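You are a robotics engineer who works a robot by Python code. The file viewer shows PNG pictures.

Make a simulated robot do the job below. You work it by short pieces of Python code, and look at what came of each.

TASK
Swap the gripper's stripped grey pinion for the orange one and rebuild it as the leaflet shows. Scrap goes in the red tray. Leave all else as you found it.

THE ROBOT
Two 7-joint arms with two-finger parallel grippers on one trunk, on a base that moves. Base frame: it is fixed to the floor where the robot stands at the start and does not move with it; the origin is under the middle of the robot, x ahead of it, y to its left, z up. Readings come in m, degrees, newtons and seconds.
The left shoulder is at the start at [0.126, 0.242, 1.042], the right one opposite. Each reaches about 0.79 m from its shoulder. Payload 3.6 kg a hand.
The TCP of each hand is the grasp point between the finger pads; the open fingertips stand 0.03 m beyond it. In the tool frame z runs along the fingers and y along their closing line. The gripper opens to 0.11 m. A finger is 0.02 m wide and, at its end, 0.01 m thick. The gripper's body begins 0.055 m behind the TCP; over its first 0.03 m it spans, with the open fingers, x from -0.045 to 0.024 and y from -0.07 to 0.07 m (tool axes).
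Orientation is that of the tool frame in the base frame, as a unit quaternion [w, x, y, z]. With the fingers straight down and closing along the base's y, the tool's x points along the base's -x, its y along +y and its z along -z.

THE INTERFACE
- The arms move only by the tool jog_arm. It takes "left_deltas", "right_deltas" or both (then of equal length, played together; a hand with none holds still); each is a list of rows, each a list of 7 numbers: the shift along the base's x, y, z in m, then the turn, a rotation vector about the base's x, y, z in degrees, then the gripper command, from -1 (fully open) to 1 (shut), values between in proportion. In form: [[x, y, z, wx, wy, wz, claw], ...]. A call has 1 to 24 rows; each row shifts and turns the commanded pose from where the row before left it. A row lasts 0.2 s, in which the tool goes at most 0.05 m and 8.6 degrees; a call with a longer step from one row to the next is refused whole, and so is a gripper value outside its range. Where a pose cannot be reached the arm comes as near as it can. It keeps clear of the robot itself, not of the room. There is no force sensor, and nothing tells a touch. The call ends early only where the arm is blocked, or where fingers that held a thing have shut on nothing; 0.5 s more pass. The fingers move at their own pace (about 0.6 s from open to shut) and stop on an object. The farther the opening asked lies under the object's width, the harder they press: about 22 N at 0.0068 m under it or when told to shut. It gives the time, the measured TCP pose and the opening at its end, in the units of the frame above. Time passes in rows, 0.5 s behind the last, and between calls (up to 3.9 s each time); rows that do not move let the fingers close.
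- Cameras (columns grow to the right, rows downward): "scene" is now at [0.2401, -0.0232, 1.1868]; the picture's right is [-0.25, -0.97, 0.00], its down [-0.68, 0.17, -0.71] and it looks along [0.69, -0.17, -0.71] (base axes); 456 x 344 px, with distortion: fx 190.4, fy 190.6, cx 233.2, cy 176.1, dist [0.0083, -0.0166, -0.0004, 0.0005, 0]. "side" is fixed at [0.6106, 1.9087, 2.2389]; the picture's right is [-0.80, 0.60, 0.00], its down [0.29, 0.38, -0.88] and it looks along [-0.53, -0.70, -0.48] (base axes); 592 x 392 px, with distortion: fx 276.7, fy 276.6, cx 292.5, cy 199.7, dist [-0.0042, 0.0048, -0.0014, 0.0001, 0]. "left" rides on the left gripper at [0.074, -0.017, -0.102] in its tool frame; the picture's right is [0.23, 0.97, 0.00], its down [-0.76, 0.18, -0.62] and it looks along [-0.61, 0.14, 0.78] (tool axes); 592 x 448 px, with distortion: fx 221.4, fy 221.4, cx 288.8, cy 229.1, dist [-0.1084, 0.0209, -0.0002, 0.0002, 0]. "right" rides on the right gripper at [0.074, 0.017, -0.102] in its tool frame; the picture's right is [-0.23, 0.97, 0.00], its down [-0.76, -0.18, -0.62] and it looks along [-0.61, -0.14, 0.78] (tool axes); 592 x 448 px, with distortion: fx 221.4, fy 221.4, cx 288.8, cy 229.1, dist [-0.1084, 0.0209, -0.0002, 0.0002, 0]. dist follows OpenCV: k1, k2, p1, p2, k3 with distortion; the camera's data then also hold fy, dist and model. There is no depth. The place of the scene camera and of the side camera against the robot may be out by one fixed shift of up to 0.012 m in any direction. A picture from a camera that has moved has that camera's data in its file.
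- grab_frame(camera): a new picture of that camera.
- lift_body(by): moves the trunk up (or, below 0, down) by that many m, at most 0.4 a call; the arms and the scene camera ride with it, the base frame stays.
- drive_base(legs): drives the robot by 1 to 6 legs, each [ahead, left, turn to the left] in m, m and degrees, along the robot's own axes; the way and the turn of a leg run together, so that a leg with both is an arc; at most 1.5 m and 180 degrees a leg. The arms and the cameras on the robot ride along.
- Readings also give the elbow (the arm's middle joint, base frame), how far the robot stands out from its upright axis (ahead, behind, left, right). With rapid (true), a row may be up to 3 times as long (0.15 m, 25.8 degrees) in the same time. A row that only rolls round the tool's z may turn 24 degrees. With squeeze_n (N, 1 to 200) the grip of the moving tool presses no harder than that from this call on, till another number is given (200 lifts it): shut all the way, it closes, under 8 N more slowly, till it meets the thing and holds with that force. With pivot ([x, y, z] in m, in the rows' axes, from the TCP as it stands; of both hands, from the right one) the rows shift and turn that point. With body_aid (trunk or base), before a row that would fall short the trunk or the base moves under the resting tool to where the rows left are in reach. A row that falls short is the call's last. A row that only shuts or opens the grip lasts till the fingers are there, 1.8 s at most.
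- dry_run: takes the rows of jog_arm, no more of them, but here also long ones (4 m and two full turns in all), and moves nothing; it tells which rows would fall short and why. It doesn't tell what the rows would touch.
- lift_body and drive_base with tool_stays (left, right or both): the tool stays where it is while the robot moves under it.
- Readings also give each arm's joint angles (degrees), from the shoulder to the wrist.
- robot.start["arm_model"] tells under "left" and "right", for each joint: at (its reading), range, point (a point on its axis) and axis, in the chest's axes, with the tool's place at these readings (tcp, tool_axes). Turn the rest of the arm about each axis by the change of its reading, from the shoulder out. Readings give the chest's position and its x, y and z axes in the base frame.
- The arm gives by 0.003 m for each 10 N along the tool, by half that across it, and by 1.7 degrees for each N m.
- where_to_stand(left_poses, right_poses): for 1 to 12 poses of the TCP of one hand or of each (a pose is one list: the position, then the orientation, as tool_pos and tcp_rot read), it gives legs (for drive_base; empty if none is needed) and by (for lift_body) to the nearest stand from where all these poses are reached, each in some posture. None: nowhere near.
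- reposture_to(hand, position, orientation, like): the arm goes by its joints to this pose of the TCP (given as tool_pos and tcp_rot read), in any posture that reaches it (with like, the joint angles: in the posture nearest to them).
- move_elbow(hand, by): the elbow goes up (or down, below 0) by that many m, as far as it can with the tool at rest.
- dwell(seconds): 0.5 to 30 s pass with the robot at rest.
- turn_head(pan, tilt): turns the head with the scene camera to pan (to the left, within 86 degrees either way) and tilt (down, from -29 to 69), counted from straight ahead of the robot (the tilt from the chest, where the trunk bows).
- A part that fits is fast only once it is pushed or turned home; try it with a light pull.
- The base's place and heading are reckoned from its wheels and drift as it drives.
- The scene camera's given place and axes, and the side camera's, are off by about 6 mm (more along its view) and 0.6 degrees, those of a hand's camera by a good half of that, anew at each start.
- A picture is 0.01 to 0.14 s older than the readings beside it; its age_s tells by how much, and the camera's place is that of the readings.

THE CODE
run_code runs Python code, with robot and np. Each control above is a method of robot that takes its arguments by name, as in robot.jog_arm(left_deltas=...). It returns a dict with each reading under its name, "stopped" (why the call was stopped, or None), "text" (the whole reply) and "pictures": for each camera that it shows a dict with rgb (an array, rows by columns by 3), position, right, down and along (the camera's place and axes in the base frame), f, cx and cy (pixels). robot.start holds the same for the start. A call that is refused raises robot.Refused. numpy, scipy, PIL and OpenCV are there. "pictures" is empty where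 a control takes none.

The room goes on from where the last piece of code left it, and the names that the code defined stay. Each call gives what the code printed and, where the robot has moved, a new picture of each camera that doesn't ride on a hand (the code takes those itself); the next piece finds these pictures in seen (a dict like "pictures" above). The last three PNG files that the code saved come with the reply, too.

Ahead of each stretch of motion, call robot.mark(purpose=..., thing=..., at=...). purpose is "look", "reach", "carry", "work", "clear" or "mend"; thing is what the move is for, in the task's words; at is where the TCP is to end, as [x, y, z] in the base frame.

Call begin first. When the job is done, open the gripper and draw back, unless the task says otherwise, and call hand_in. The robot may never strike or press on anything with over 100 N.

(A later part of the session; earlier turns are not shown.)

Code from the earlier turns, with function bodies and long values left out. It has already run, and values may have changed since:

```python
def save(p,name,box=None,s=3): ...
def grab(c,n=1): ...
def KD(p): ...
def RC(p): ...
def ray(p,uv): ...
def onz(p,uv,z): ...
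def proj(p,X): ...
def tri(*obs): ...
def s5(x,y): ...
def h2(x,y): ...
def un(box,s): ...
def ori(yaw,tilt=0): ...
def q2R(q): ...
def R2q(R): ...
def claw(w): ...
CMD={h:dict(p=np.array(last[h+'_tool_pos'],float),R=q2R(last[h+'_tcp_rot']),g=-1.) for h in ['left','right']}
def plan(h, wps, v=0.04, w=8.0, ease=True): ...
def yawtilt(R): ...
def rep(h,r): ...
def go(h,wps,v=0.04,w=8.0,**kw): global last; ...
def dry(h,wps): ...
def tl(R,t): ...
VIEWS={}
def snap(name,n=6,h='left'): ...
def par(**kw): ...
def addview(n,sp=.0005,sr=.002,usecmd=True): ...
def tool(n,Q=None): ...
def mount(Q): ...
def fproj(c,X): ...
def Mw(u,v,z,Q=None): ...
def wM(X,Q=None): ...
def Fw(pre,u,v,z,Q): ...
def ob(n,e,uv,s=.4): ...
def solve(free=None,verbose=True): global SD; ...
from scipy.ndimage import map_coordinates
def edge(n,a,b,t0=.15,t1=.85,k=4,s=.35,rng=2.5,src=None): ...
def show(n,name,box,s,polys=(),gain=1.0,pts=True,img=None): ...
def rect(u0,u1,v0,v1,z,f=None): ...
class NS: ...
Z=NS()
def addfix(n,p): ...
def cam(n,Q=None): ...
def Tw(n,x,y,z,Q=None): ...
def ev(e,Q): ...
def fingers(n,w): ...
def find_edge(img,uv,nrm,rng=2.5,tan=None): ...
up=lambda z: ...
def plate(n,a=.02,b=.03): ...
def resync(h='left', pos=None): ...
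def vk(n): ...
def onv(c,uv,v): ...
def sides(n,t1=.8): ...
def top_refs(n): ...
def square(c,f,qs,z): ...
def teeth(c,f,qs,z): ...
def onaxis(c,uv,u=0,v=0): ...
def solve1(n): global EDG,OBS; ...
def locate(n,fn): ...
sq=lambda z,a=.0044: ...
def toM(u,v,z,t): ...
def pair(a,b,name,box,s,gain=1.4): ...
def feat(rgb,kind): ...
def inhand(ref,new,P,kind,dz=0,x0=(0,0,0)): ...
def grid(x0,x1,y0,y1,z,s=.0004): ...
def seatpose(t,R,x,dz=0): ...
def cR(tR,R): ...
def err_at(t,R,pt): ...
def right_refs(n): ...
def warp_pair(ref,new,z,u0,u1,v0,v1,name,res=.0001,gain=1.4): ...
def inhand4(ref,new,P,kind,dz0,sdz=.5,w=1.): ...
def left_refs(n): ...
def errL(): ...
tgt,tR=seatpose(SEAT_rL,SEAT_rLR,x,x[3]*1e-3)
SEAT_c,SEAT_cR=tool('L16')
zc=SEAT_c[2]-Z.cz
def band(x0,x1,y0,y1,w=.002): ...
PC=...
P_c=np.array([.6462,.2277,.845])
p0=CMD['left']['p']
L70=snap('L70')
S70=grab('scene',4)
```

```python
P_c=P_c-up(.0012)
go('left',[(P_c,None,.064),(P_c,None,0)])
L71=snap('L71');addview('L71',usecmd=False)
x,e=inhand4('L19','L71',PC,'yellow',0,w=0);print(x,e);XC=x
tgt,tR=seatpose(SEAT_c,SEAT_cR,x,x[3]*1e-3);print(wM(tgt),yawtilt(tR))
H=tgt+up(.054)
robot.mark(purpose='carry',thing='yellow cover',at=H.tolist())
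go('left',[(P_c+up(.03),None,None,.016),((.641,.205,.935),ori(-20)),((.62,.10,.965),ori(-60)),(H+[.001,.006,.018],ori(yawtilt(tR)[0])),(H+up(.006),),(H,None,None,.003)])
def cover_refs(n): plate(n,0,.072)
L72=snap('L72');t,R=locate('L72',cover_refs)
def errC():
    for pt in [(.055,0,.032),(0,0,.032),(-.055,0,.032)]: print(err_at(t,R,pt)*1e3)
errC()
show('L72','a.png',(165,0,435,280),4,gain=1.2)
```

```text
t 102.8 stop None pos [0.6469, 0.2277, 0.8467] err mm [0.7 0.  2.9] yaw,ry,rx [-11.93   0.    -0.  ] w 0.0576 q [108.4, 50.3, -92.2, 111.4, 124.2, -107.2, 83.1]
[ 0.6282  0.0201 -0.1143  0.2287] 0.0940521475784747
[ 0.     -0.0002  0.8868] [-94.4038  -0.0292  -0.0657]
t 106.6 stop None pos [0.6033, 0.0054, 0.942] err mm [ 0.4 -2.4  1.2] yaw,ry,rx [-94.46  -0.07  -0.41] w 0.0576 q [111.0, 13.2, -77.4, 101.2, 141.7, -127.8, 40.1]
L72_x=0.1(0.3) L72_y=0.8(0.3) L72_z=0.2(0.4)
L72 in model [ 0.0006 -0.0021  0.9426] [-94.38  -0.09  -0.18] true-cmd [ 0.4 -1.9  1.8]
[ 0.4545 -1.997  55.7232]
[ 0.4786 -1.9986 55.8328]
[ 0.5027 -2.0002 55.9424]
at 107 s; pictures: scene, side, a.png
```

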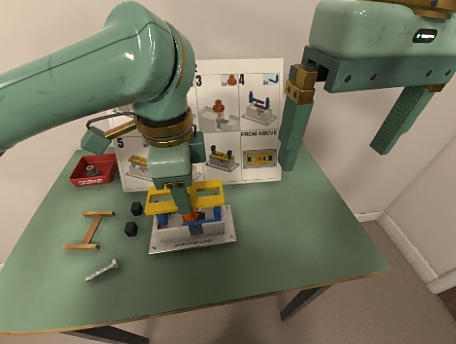

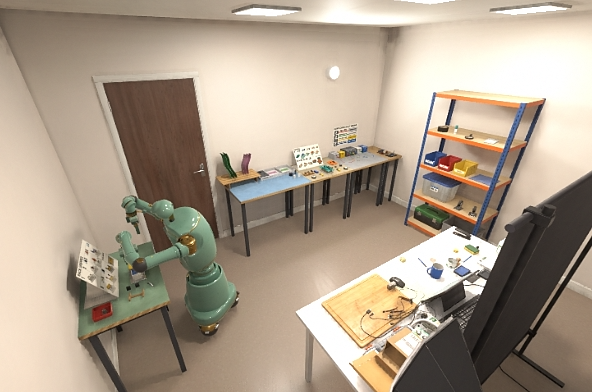

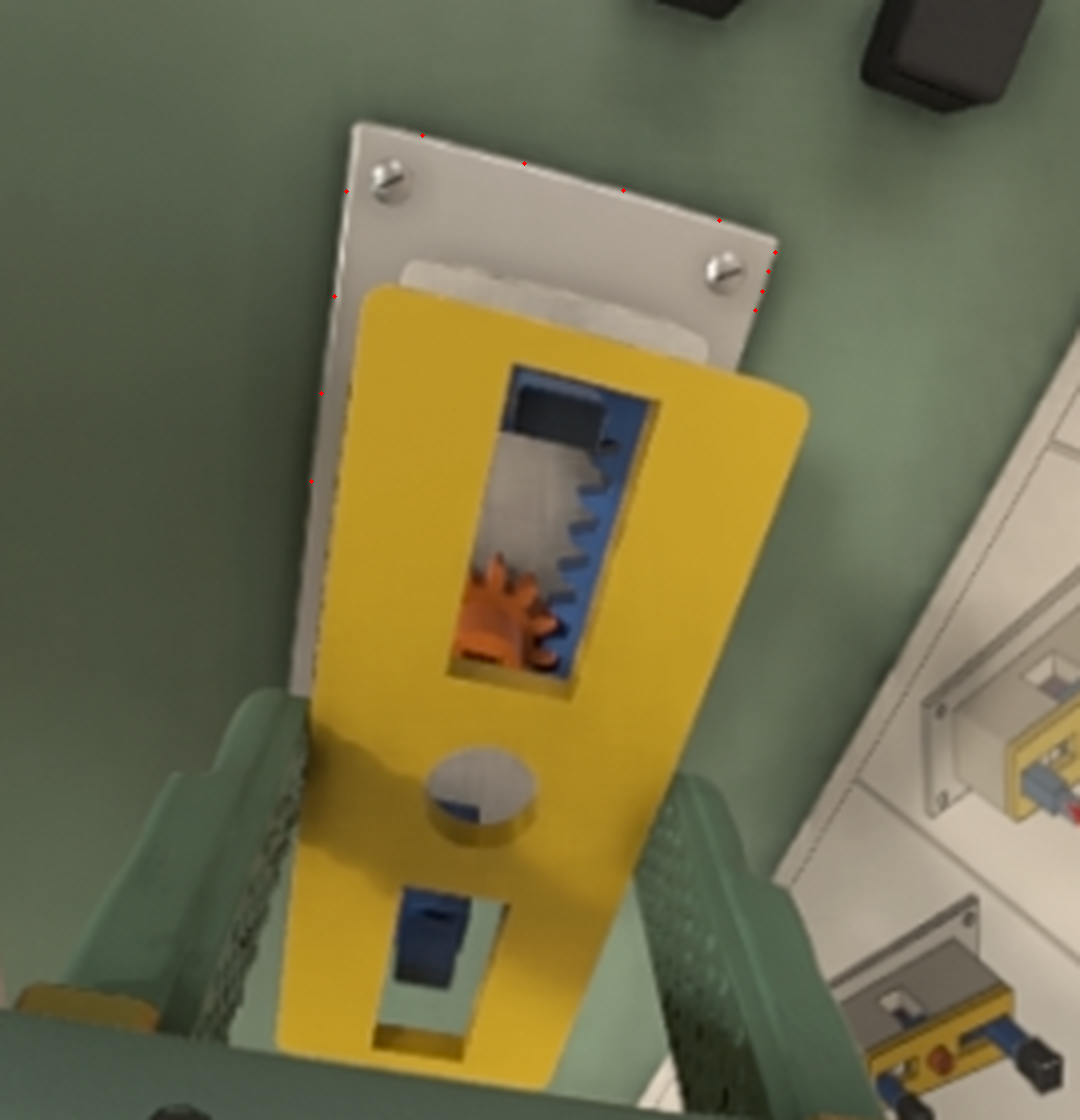

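```python
robot.mark(purpose='work',thing='yellow cover',at=tgt.tolist())
p0=CMD['left']['p']+[-.0004,.0015,-.004]
go('left',[(p0,),(p0-up(.0145),None,None,.005)])
L73=snap('L73');t,R=locate('L73',cover_refs);errC()
show('L73','a.png',(165,0,435,280),4,gain=1.2)
```

```text
t 107.9 stop None pos [0.603, 0.0081, 0.9238] err mm [ 0.5 -1.2  1.5] yaw,ry,rx [-94.46  -0.07  -0.41] w 0.0576 q [107.6, 13.7, -77.0, 102.6, 139.0, -128.4, 40.7]
L73_x=-0.0(0.3) L73_y=0.4(0.2) L73_z=0.1(0.4)
L73 in model [0.0003 0.0007 0.9239] [-94.42  -0.07  -0.25] true-cmd [ 0.8 -0.7  1.6]
[ 0.4373  0.7447 36.9084]
[ 0.4233  0.7462 37.0831]
[ 0.4093  0.7478 37.2577]
at 108 s; pictures: scene, side, a.png
```

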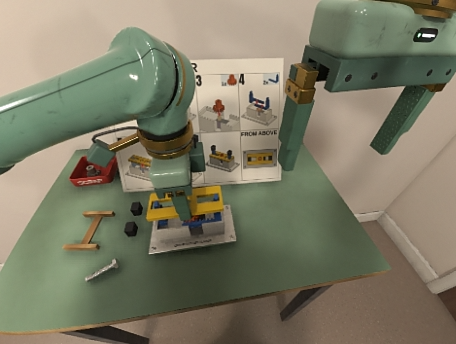

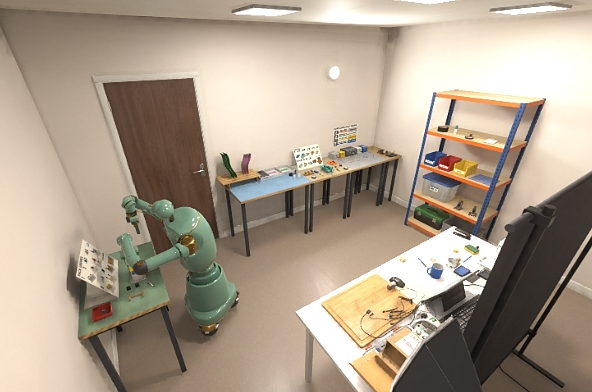

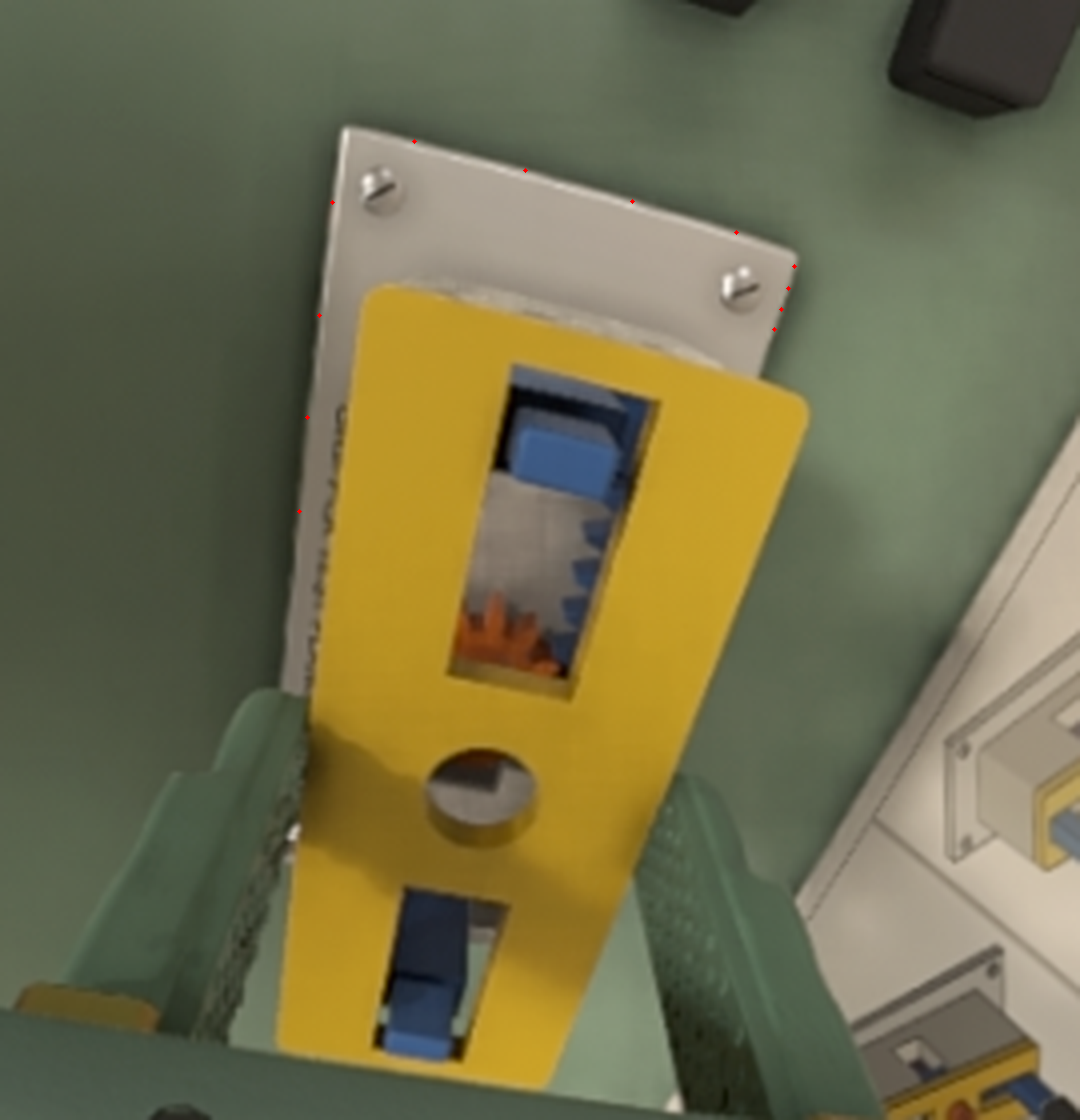

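```python
p0=CMD['left']['p']+[-.0006,-.0007,-.002]
go('left',[(p0,),(p0-up(.005),None,None,.0025)])
L74=snap('L74');t,R=locate('L74',cover_refs);errC()
e=err_at(t,R,(0,0,.032))
if e[2]<.0318:
    p0=CMD['left']['p']+[-.7*(e[0]+.0002),-.7*e[1],-(e[2]-.020)]
    go('left',[(p0,None,None,.004)])
    L75=snap('L75');t,R=locate('L75',cover_refs);errC()
    pair('L17','L75','a.png',(230,60,380,280),4.8,1.2)
else: show('L74','a.png',(165,0,435,280),4,gain=1.2)
```

```text
t 108.8 stop None pos [0.6019, 0.0088, 0.9178] err mm [-0.   0.2  2.5] yaw,ry,rx [-94.46  -0.07  -0.41] w 0.0576 q [106.8, 13.6, -77.2, 103.0, 137.9, -127.9, 40.7]
L74_x=-0.4(0.3) L74_y=-0.6(0.2) L74_z=0.0(0.4)
L74 in model [-0.0008 -0.0002  0.9176] [-94.35  -0.02  -0.36] true-cmd [ 0.2 -0.8  2.3]
[-0.8657 -0.1246 30.5558]
[-0.814  -0.1275 30.8401]
[-0.7622 -0.1304 31.1243]
t 109.8 stop None pos [0.6015, 0.0072, 0.9067] err mm [-0.9 -1.5  2.2] yaw,ry,rx [-94.46  -0.07  -0.41] w 0.0576 q [105.2, 13.7, -77.5, 103.4, 135.9, -127.3, 40.3]
L75_x=0.7(0.3) L75_y=-0.2(0.2) L75_z=-0.3(0.4)
L75 in model [-0.001  -0.0005  0.9064] [-94.42  -0.16  -0.31] true-cmd [-0.4 -1.1  1.9]
[-0.8971 -0.3699 19.3672]
[-0.9158 -0.3677 19.5959]
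[-0.9345 -0.3655 19.8245]
at 110 s; pictures: scene, side, a.png
```

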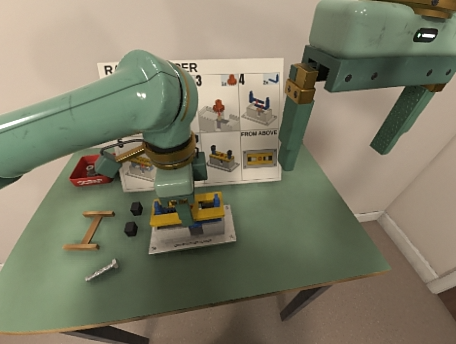

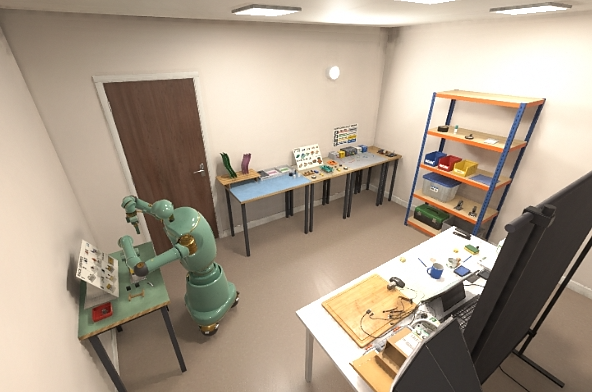

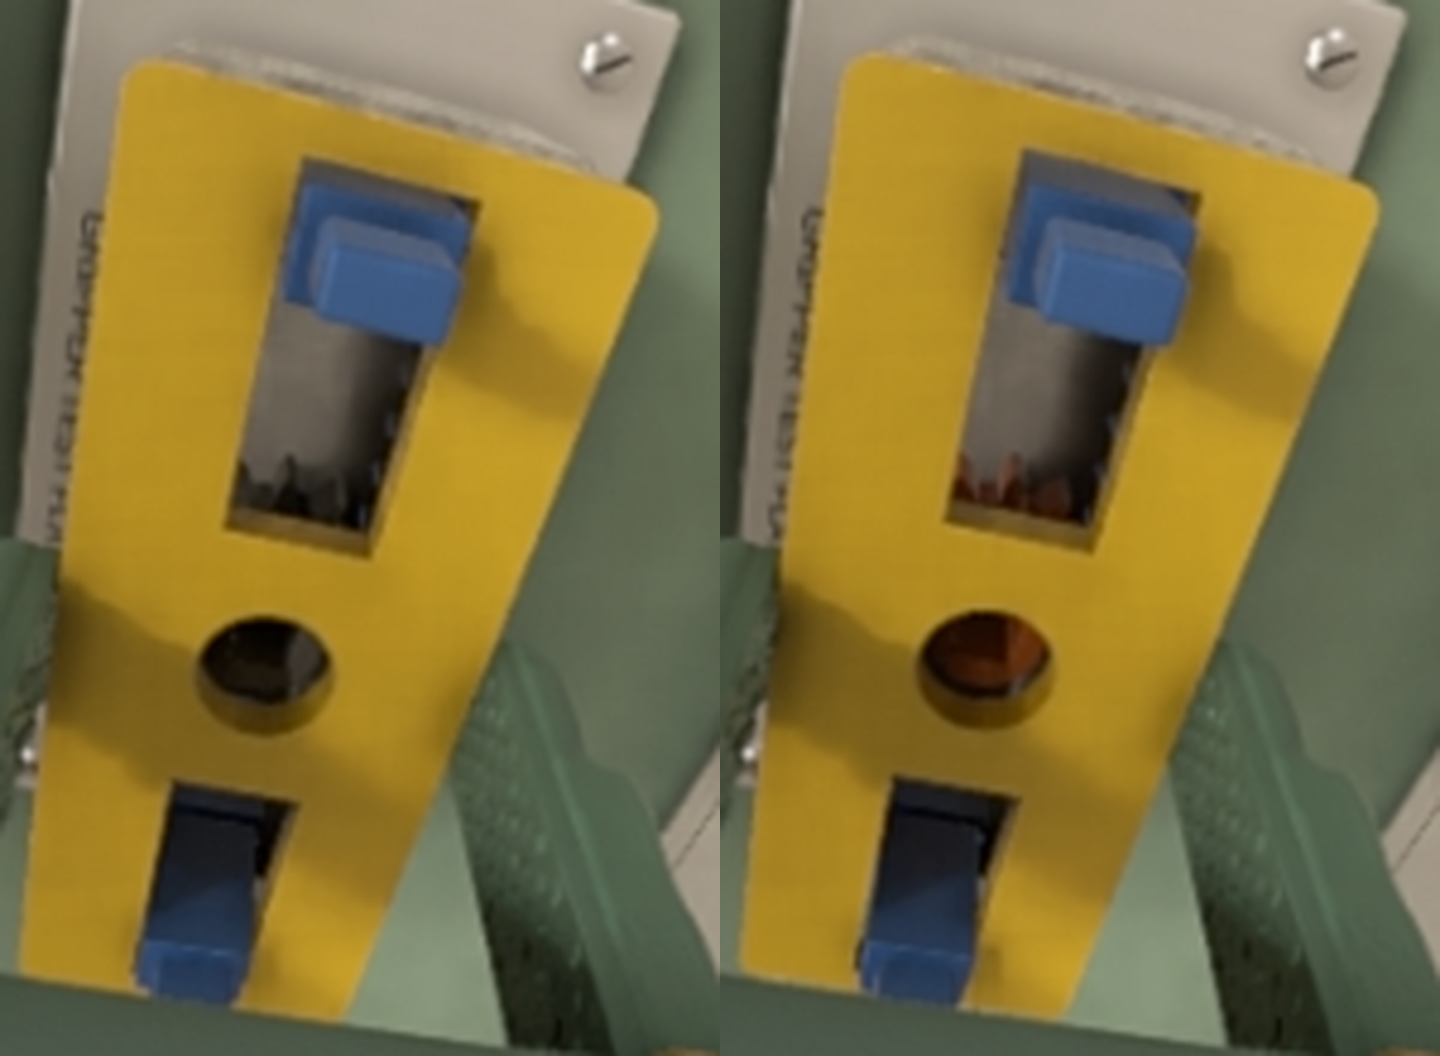

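```python
p0=CMD['left']['p']+[.0006,.0004,-.001]
go('left',[(p0,),(p0-up(.005),None,None,.0025)])
L76=snap('L76');t,R=locate('L76',cover_refs);errC()
e=err_at(t,R,(0,0,.032))
if e[2]<.0155:
    p0=CMD['left']['p']+[-.7*e[0],-.7*e[1],-(e[2]-.004)]
    go('left',[(p0,None,None,.004)])
    L77=snap('L77');t,R=locate('L77',cover_refs);errC()
    pair('L16','L77','a.png',(230,60,380,280),4.8,1.2)
else: show('L76','a.png',(165,0,435,280),4,gain=1.2)
```

```text
t 110.7 stop None pos [0.6041, 0.0092, 0.902] err mm [1.1 0.1 3.5] yaw,ry,rx [-94.46   0.01  -0.32] w 0.0576 q [104.4, 13.9, -77.6, 103.5, 135.0, -127.2, 39.9]
L76_x=-0.7(0.2) L76_y=-0.4(0.2) L76_z=-0.4(0.4)
L76 in model [0.0004 0.0007 0.901 ] [-94.33  -0.01  -0.34] true-cmd [ 0.4 -0.4  2.5]
[ 0.3972  0.7336 13.9192]
[ 0.4655  0.7293 14.1835]
[ 0.5337  0.725  14.4479]
t 111.7 stop None pos [0.6027, 0.0092, 0.8903] err mm [0.1 0.6 2. ] yaw,ry,rx [-94.46  -0.07  -0.41] w 0.0576 q [102.9, 14.0, -77.9, 103.9, 133.1, -126.6, 39.5]
L77_x=0.2(0.2) L77_y=-0.0(0.2) L77_z=0.2(0.3)
L77 in model [-0.      0.001   0.8901] [-94.4   -0.06  -0.29] true-cmd [0.3 0.4 1.9]
[0.0567 1.039  3.138 ]
[0.0573 1.0396 3.3493]
[0.0579 1.0402 3.5605]
at 112 s; pictures: scene, side, a.png
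```

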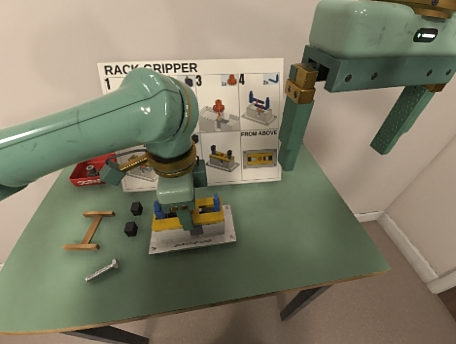

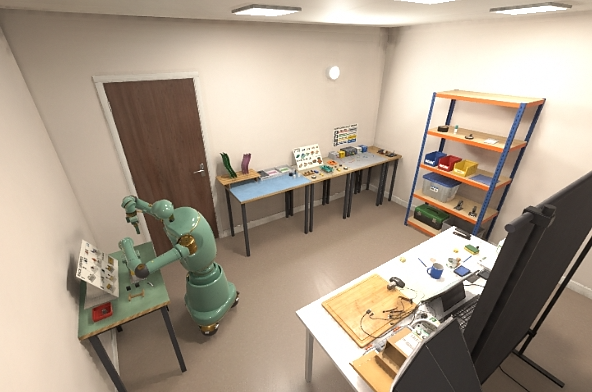

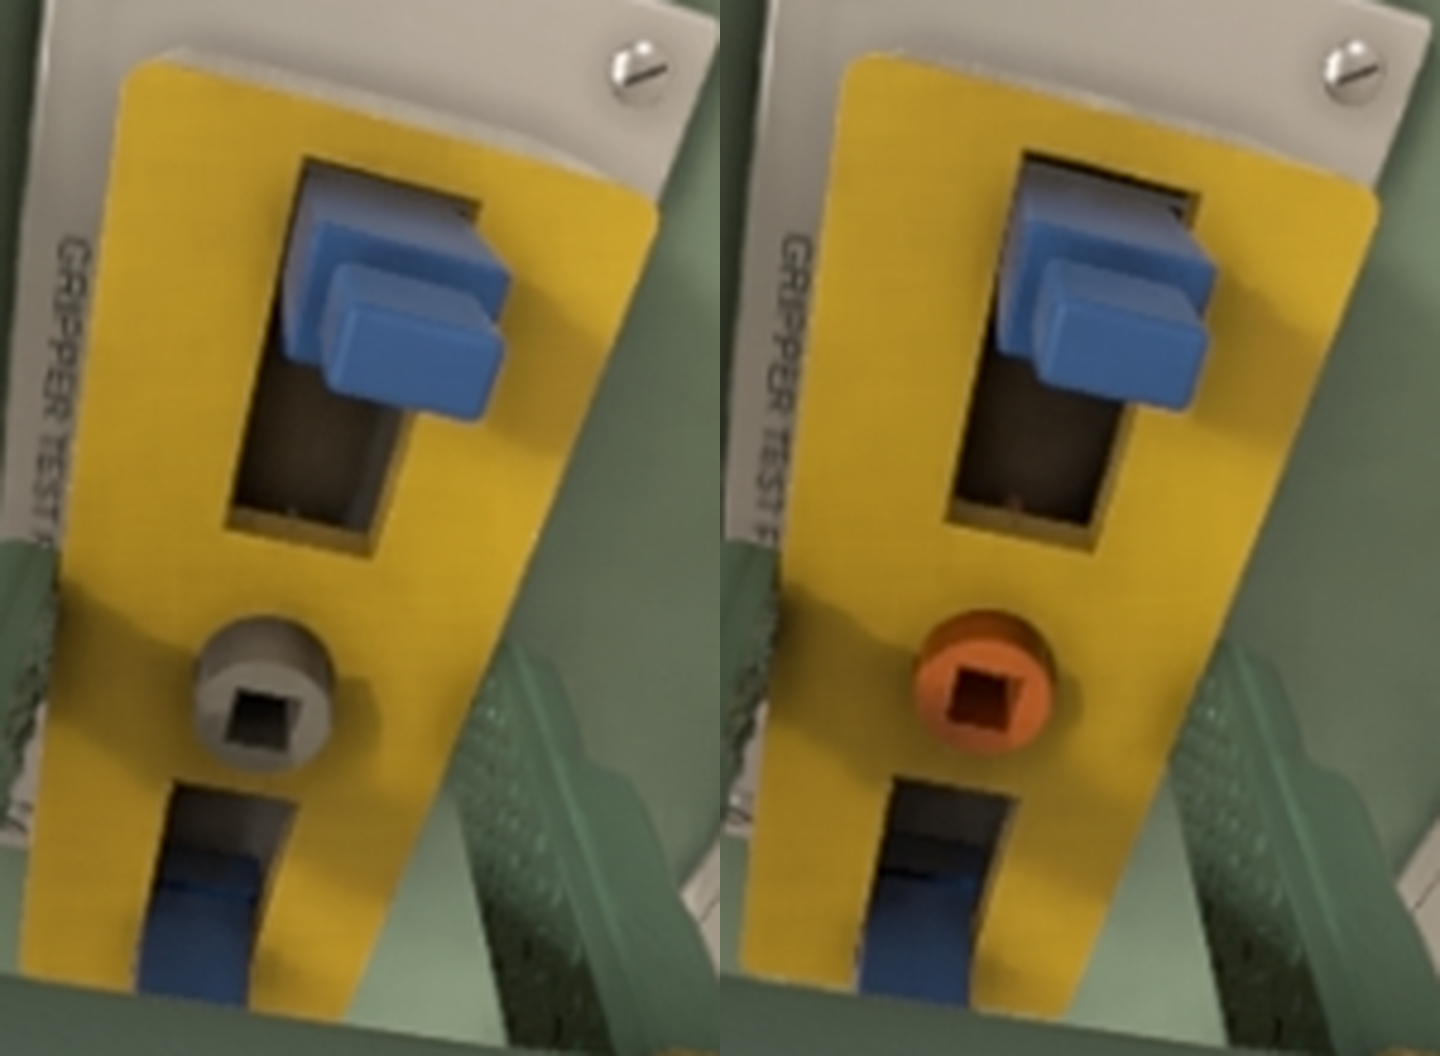

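```python
p0=CMD['left']['p']+[0,-.0011,-.001];ps=p0-up(.0023)
go('left',[(p0,),(ps,),(ps-up(.0065),None,None,.0022)])
L78=snap('L78');t,R=locate('L78',cover_refs);errC()
print(inhand4('L77','L78',PC,'yellow',0,w=0))
warp_pair('L16','L78',Z.cz,-.035,.035,-.065,.075,'a.png',gain=1.2)
```

```text
t 113.0 stop None pos [0.6033, 0.0072, 0.886] err mm [ 0.7 -0.3  7.5] yaw,ry,rx [-94.46  -0.07  -0.25] w 0.0576 q [102.4, 13.7, -78.2, 103.6, 132.4, -126.5, 39.3]
L78_x=-0.0(0.2) L78_y=0.3(0.2) L78_z=0.8(0.3)
L78 in model [-0.     -0.0002  0.8865] [-94.35  -0.11  -0.1 ] true-cmd [0.3 0.3 8.1]
[-0.0422 -0.0046 -0.2865]
[ 0.0053 -0.0082 -0.2625]
[ 0.0529 -0.0118 -0.2385]
(array([ 0.1546,  0.0978, -0.0158, -0.0295]), np.float64(0.09938497876886082))
at 113 s; pictures: scene, side, a.png
```

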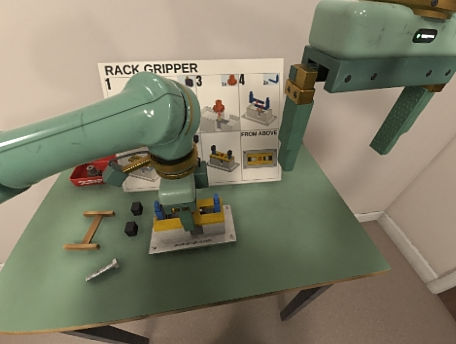

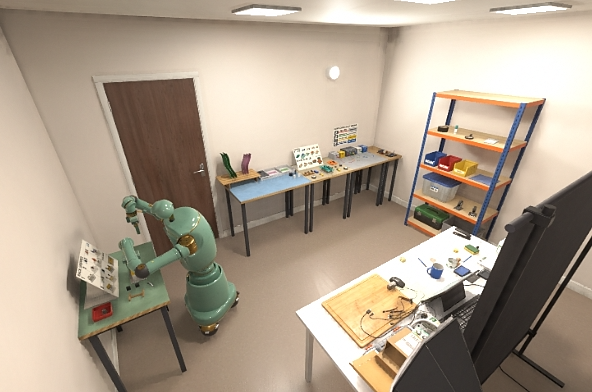

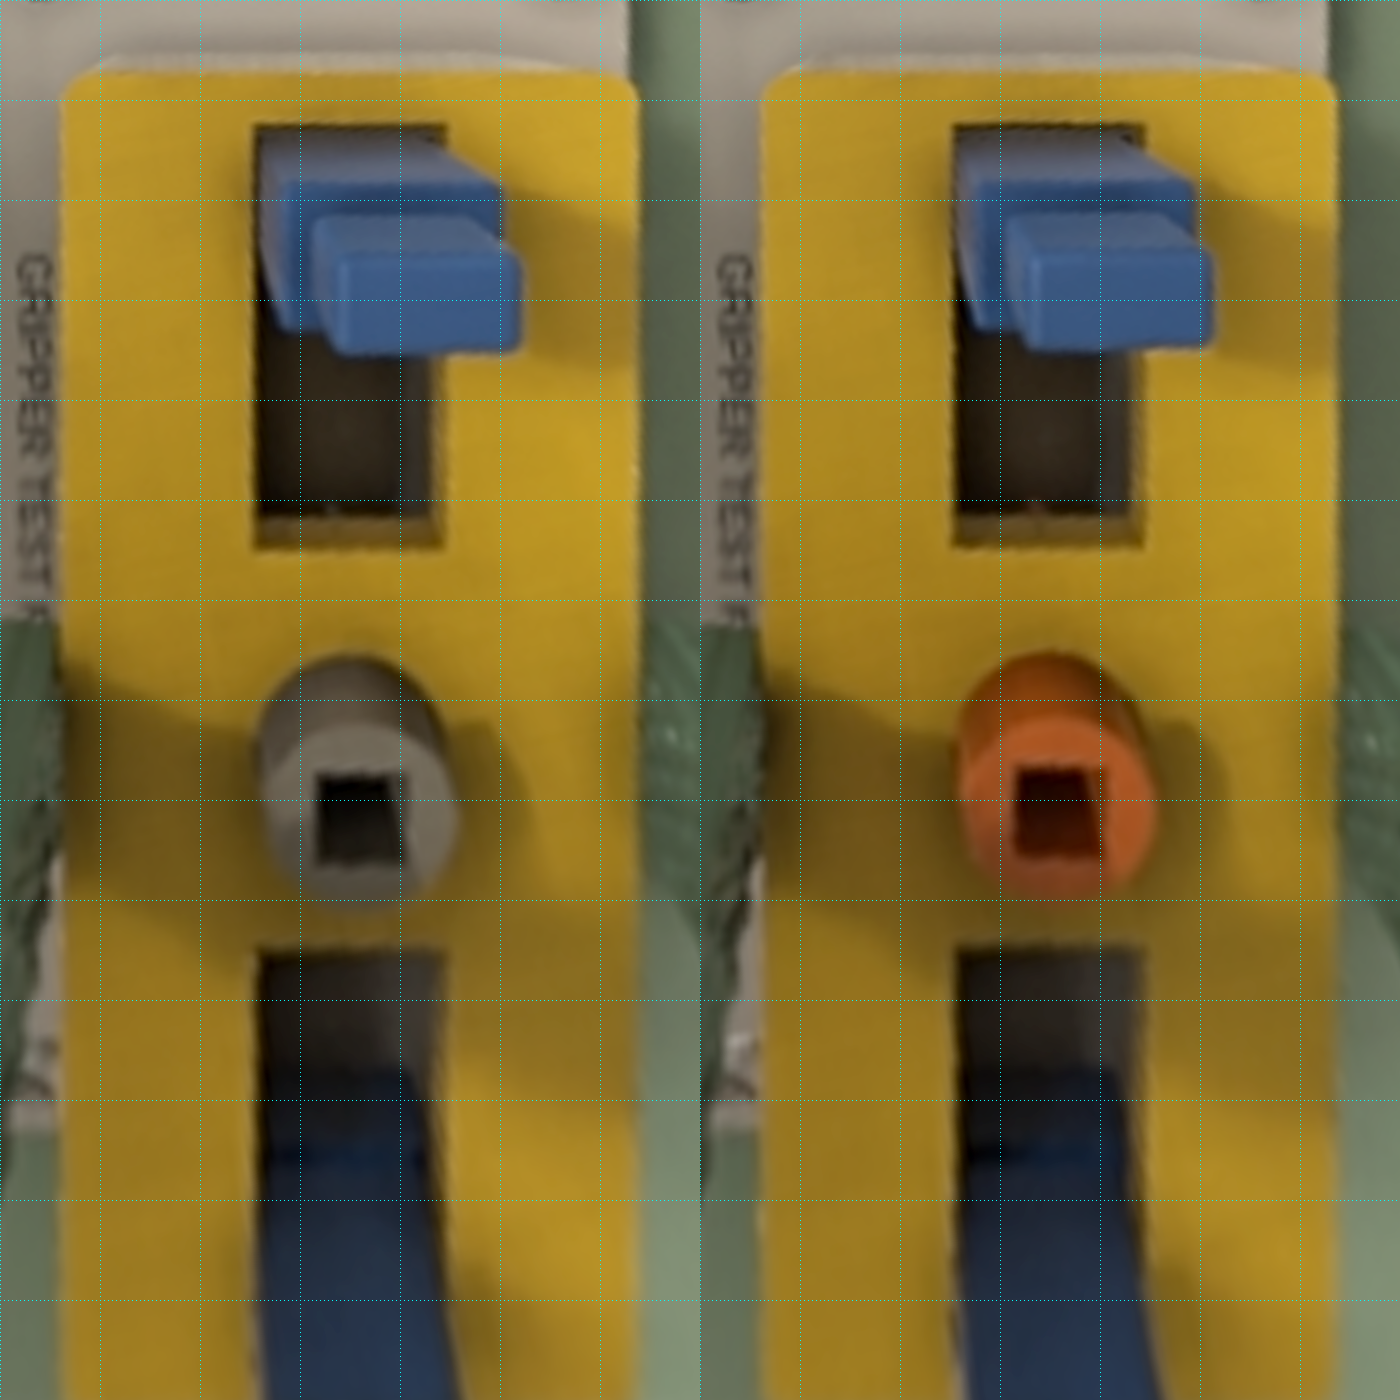

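```python
robot.mark(purpose='work',thing='yellow cover',at=(tgt+up(.004)).tolist())
pe=ps-up(.0008)
go('left',[(pe,)])
go('left',[(pe,),(pe,)],squeeze_n=1.5)
L79=snap('L79');t,R=locate('L79',cover_refs)
go('left',[(pe+up(.0048),None,None,.0017)])
L80=snap('L80');t,R=locate('L80',cover_refs)
print(inhand4('L78','L79',PC,'yellow',0,w=0),inhand4('L78','L80',PC,'yellow',2,w=0))
warp_pair('L78','L80',Z.cz,-.035,.035,-.065,.075,'a.png',res=.000125,gain=1.2)
```

```text
t 113.5 stop None pos [0.6033, 0.0072, 0.886] err mm [ 0.7 -0.3  1.8] yaw,ry,rx [-94.3   -0.08  -0.08] w 0.0576 q [102.7, 13.8, -78.3, 103.8, 132.6, -126.3, 39.4]
t 114.0 stop None pos [0.6033, 0.007, 0.8859] err mm [ 0.7 -0.5  1.7] yaw,ry,rx [-94.3   0.   -0. ] w 0.058 q [102.7, 13.7, -78.4, 103.7, 132.5, -126.3, 39.5]
L79_x=0.7(0.2) L79_y=0.4(0.2) L79_z=0.3(0.3)
L79 in model [ 0.0001 -0.0005  0.8866] [-94.31  -0.07   0.09] true-cmd [0.3 0.  2.4]
t 115.1 stop None pos [0.6029, 0.0065, 0.8893] err mm [ 0.3 -1.   0.3] yaw,ry,rx [-94.3   0.   -0. ] w 0.0578 q [103.2, 13.7, -78.5, 103.7, 133.0, -126.3, 39.6]
L80_x=0.0(0.2) L80_y=0.5(0.2) L80_z=-0.3(0.3)
L80 in model [ 0.0001 -0.0007  0.8892] [-94.25  -0.08   0.1 ] true-cmd [ 0.4 -0.2  0.2]
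(array([ 0.1376,  0.008 ,  0.0551, -0.0281]), np.float64(0.03742943356625442)) (array([0.3831, 0.0127, 0.0565, 2.4697]), np.float64(0.08320639299878341))
at 115 s; pictures: scene, side, a.png
```

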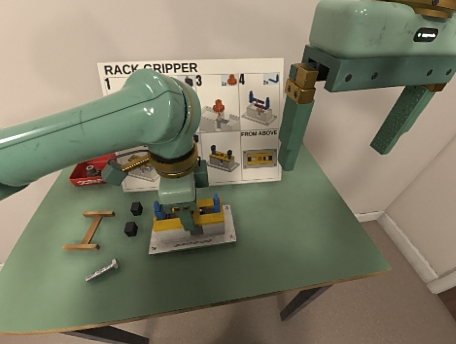

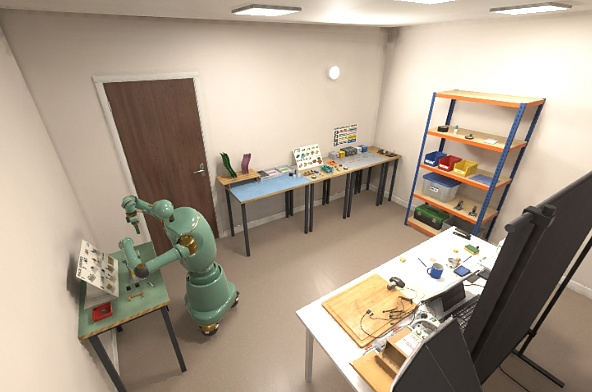

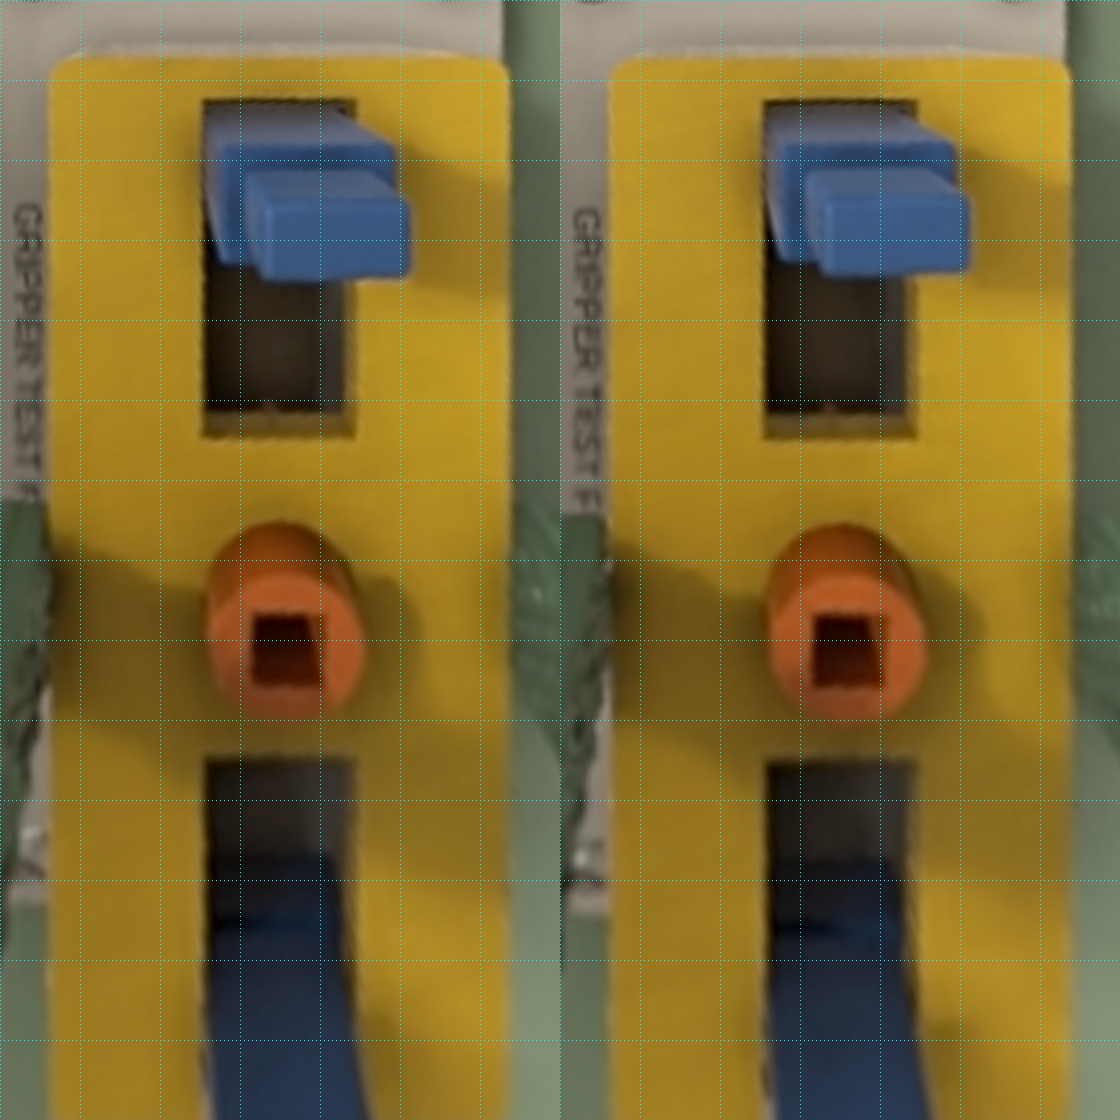

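```python
p0=CMD['left']['p'];P_pR=np.array([.6254,.1390,.8348])
robot.mark(purpose='clear',thing='yellow cover',at=(p0+up(.05)).tolist())
go('left',[(p0,None,.07)],squeeze_n=200)
robot.mark(purpose='reach',thing='right finger pad',at=P_pR.tolist())
go('left',[(p0+up(.025),),(Mw(0,.015,.947),),((.615,.095,.95),ori(-94.05),.05),(P_pR+[-.002,-.008,.08],None,.036),(P_pR+up(.04),),(P_pR+up(.008),None,None,.017),(P_pR,None,None,.004)],v=.042)
L81=snap('L81');addview('L81',usecmd=False);print(L81['T0'][0])
pair('L13','L81','a.png',(240,150,340,250),7)
R81=grab('right',6);save(R81,'b.png',(345,112,525,232),7)
```

```text
t 115.6 stop None pos [0.6015, 0.0067, 0.89] err mm [-1.1 -0.8  1. ] yaw,ry,rx [-94.3   0.   -0. ] w 0.07 q [103.3, 13.7, -78.5, 103.7, 133.1, -126.3, 39.5]
t 118.1 stop None pos [0.6235, 0.1373, 0.8359] err mm [-1.9 -1.7  1.1] yaw,ry,rx [-93.97  -0.08  -0.08] w 0.0358 q [89.7, 35.5, -71.7, 113.5, 125.8, -128.8, 26.6]
[0.6234 0.1375 0.8359]
at 118 s; pictures: scene, side, a.png, b.png
```

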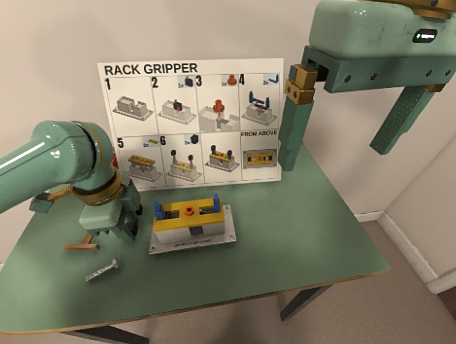

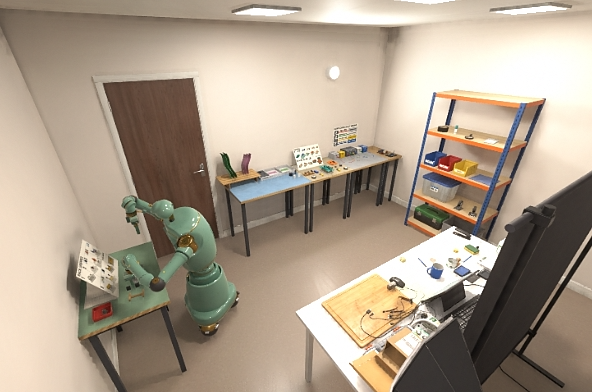

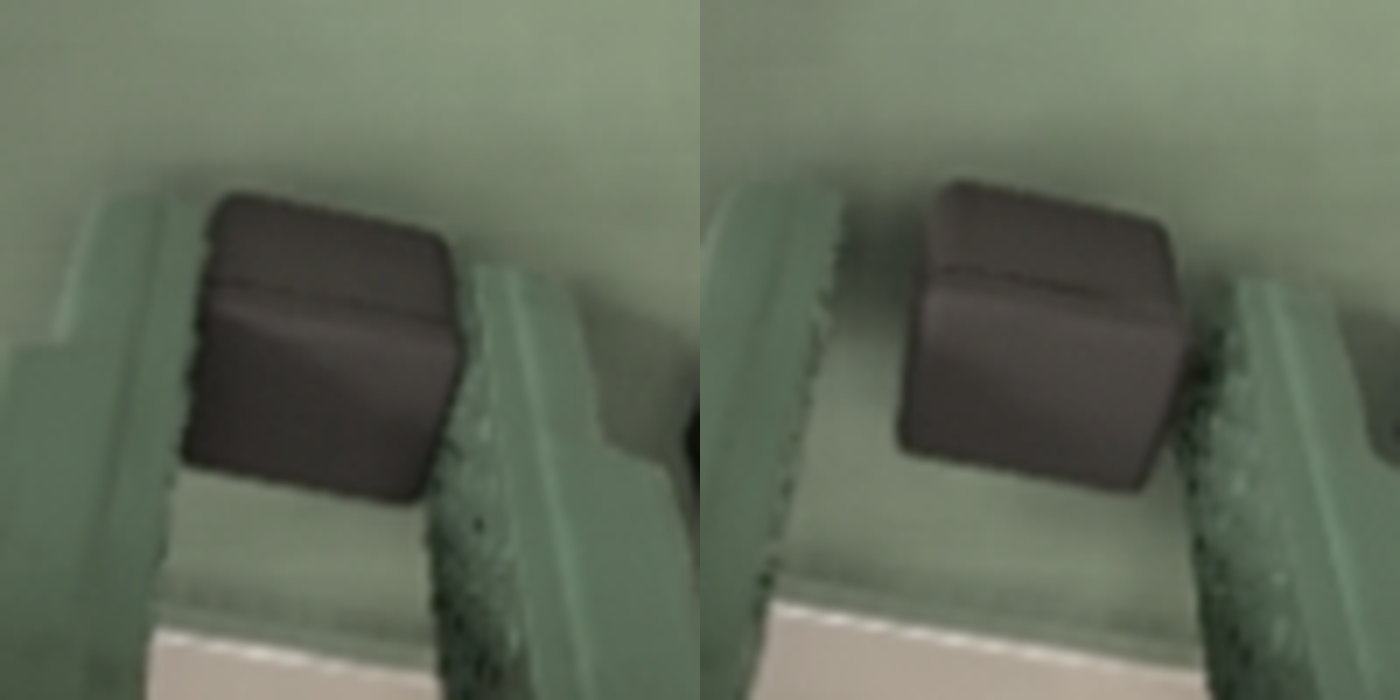

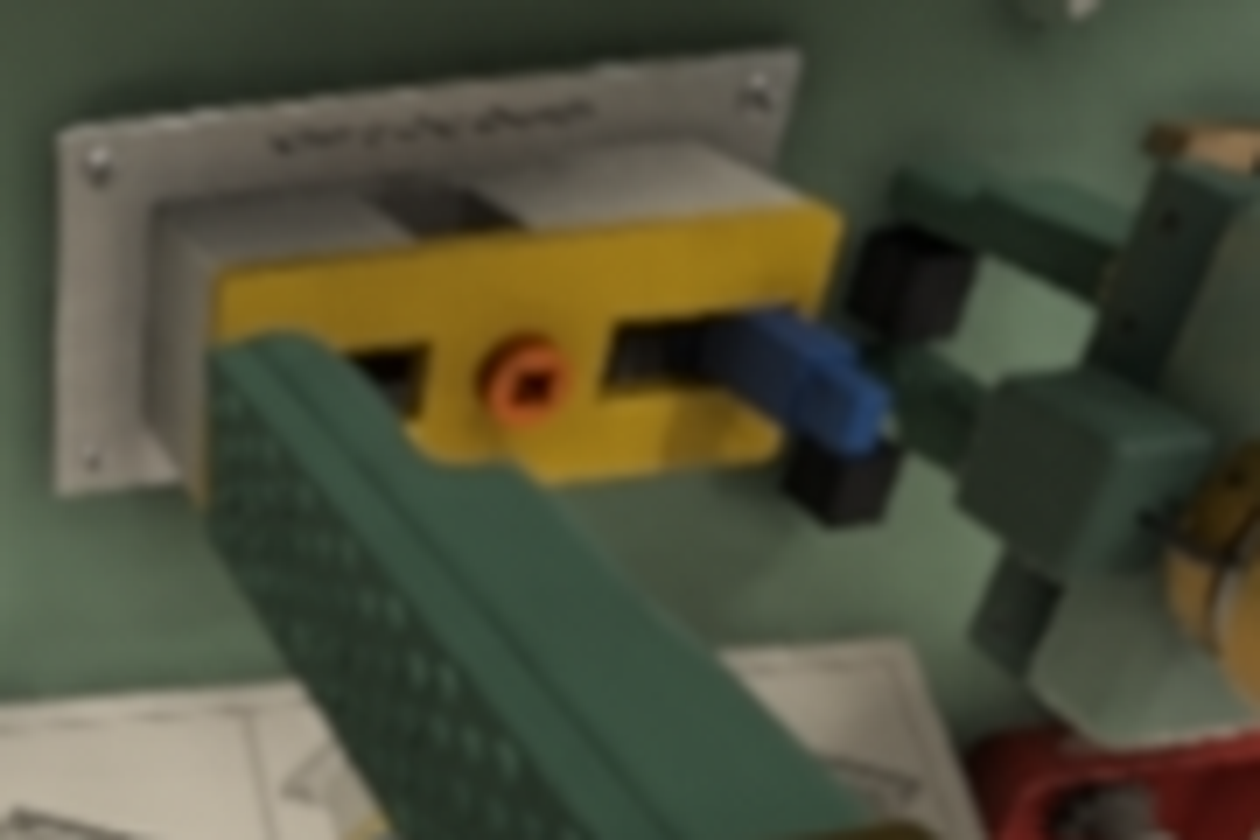

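```python
P_pR=P_pR+[.0015,.0014,0]
go('left',[(P_pR,None,.031),(P_pR,None,0)])
L82=snap('L82');addview('L82',usecmd=False);print(L82['T0'][0])
SEAT_dR,SEAT_dRR=tool('L11');zz=SEAT_dR[2]
def padpts(zz,xc): return np.concatenate([grid(xc+.0065,xc+.011,-.009,.009,zz-Z.dz0,.0003),grid(xc-.0112,xc-.0065,-.009,.009,zz-Z.dz,.0003)])
PD=padpts(zz,0)
dz0=(L82['T0'][0][2]-.8362)*1e3
def padfit(ref,new,P,dz):
    cT=cam('T');F0=feat(VIEWS[ref]['rgb'],'lum');F1=feat(VIEWS[new]['rgb'],'lum');smp=lambda F,X:map_coordinates(F,fproj(cT,X).T[::-1],order=1);out=[]
    for z in np.unique(P[:,2]):
        Q=P[P[:,2]==z];a=smp(F0,Q);ds=np.arange(-3,3,.05);cc=[np.corrcoef(a,smp(F1,Q+[d*1e-3,0,dz*1e-3]))[0,1] for d in ds];out.append((round(ds[np.argmax(cc)],2),round(max(cc),3)))
    return out
o=padfit('L13','L82',PD,dz0);print(dz0,o,padfit('L12','L13',PD,0))
x=[np.mean([q[0] for q in o]),0,0]
tgt,tR=seatpose(SEAT_dR,SEAT_dRR,x,dz0*1e-3);print(wM(tgt),yawtilt(tR))
H=tgt+up(.022)
robot.mark(purpose='carry',thing='right finger pad',at=H.tolist())
go('left',[(P_pR+up(.03),),((.622,.128,.93),),((.612,.075,.965),),(H+[.002,.015,.017],),(H+up(.006),),(H,None,None,.003)],v=.042)
def padR_refs(n):
    sides(n);edge(n,'M(-pu,-pv,pz)','M(pu,-pv,pz)',.03,.09,2,rng=2);edge(n,'M(-su,-s0,cz)','M(su,-s0,cz)',.2,.7,4,rng=2);edge(n,'M(-su,s0,cz)','M(su,s0,cz)',.2,.7,4,rng=2);edge(n,'M(-su,-s0,cz)','M(-su,-.04,cz)',.15,.9,4,rng=2)
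L83=snap('L83');t,R=locate('L83',padR_refs);ptD=(0,0,.036);print(err_at(t,R,ptD)*1e3)
locate('L12',padR_refs);print(wM(SEAT_dR));locate('L11',padR_refs)
warp_pair('L12','L83',Z.kz,-.025,.025,-.085,-.025,'a.png',res=.00007,gain=1.3)
```

```text
t 119.0 stop None pos [0.6244, 0.1386, 0.8363] err mm [-2.5 -1.8  1.5] yaw,ry,rx [-93.97  -0.08  -0.08] w 0.0236 q [89.6, 35.5, -71.6, 113.2, 125.8, -128.8, 26.3]
[0.6243 0.1384 0.8358]
-0.4368814311368485 [(np.float64(1.9), np.float64(0.993)), (np.float64(1.65), np.float64(0.995))] [(np.float64(-0.2), np.float64(0.996)), (np.float64(0.05), np.float64(0.828))]
[ 0.     -0.0577  0.9236] [-93.9732   0.1714  -0.0705]
t 121.5 stop None pos [0.5977, -0.0513, 0.9479] err mm [-0.8 -1.8  2.3] yaw,ry,rx [-93.97  -0.08  -0.08] w 0.0236 q [112.2, 2.7, -77.8, 92.4, 141.0, -128.0, 42.3]
L83_x=-0.0(0.2) L83_y=0.4(0.2) L83_z=0.1(0.3)
L83 in model [-0.0005 -0.0594  0.9477] [-93.94  -0.1    0.  ] true-cmd [-0.6 -1.6  2.1]
[-0.4519 -1.6022 24.1361]
L12_x=0.2(0.2) L12_y=-0.3(0.2) L12_z=0.4(0.3)
L12 in model [ 0.0001 -0.0551  0.9574] [-93.98   0.27  -0.1 ] true-cmd [ 0.4  1.  -0.6]
[ 0.     -0.0559  0.924 ]
L11_x=0.7(0.2) L11_y=-0.2(0.1) L11_z=0.4(0.3)
L11 in model [ 0.0001 -0.0558  0.9241] [-93.98   0.21  -0.09] true-cmd [0.3 0.3 1.1]
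at 121 s; pictures: scene, side, a.png
```

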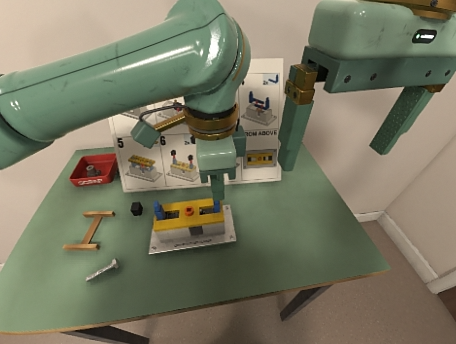

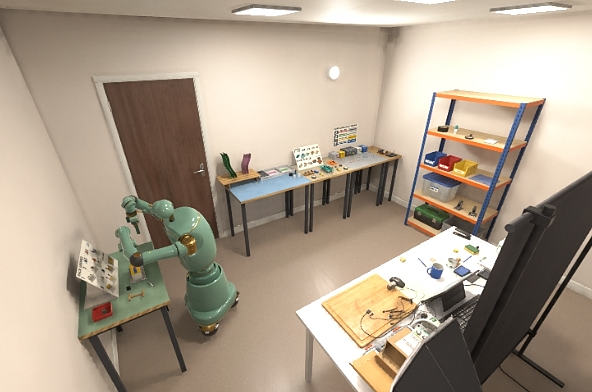

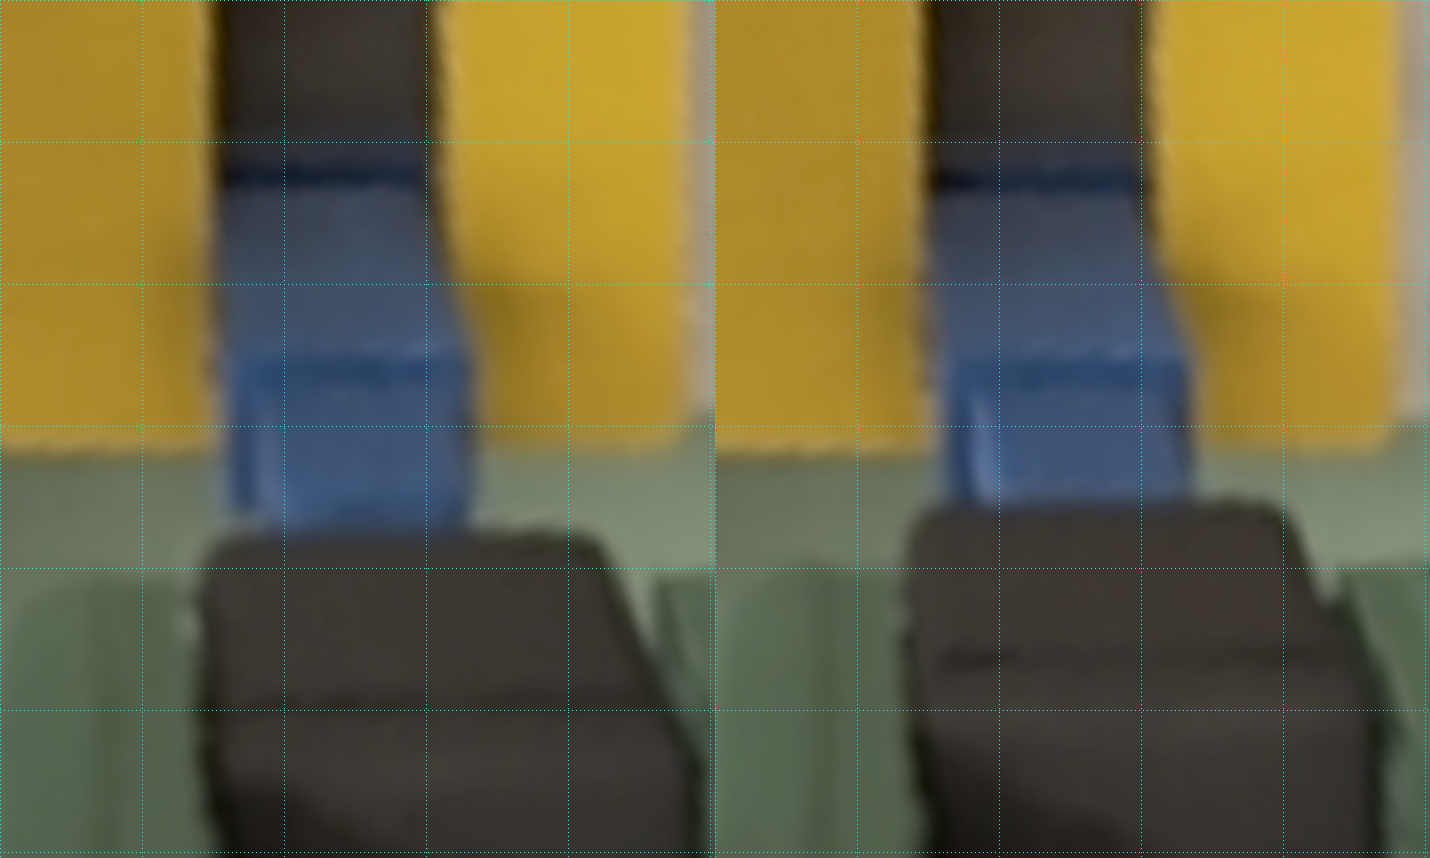

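```python
tgt=tgt+[.0002,-.0001,0]
e=err_at(t,R,ptD)
go('left',[(CMD['left']['p']+[-.9*e[0],-.9*e[1],-.0055],None,None,.003)])
L84=snap('L84');t,R=locate('L84',padR_refs);e=err_at(t,R,ptD);print(e*1e3)
```

```text
t 122.1 stop None pos [0.5982, -0.0486, 0.9415] err mm [-0.9 -0.4  1.4] yaw,ry,rx [-93.97   0.    -0.  ] w 0.0236 q [111.2, 3.2, -78.0, 93.0, 139.9, -127.6, 42.0]
L84_x=0.5(0.2) L84_y=0.4(0.2) L84_z=-0.3(0.3)
L84 in model [-0.0001 -0.0573  0.9409] [-93.93  -0.06   0.05] true-cmd [-0.6 -0.9  0.8]
[-0.1034  0.6075 17.317 ]
at 122 s; pictures: scene, side
```

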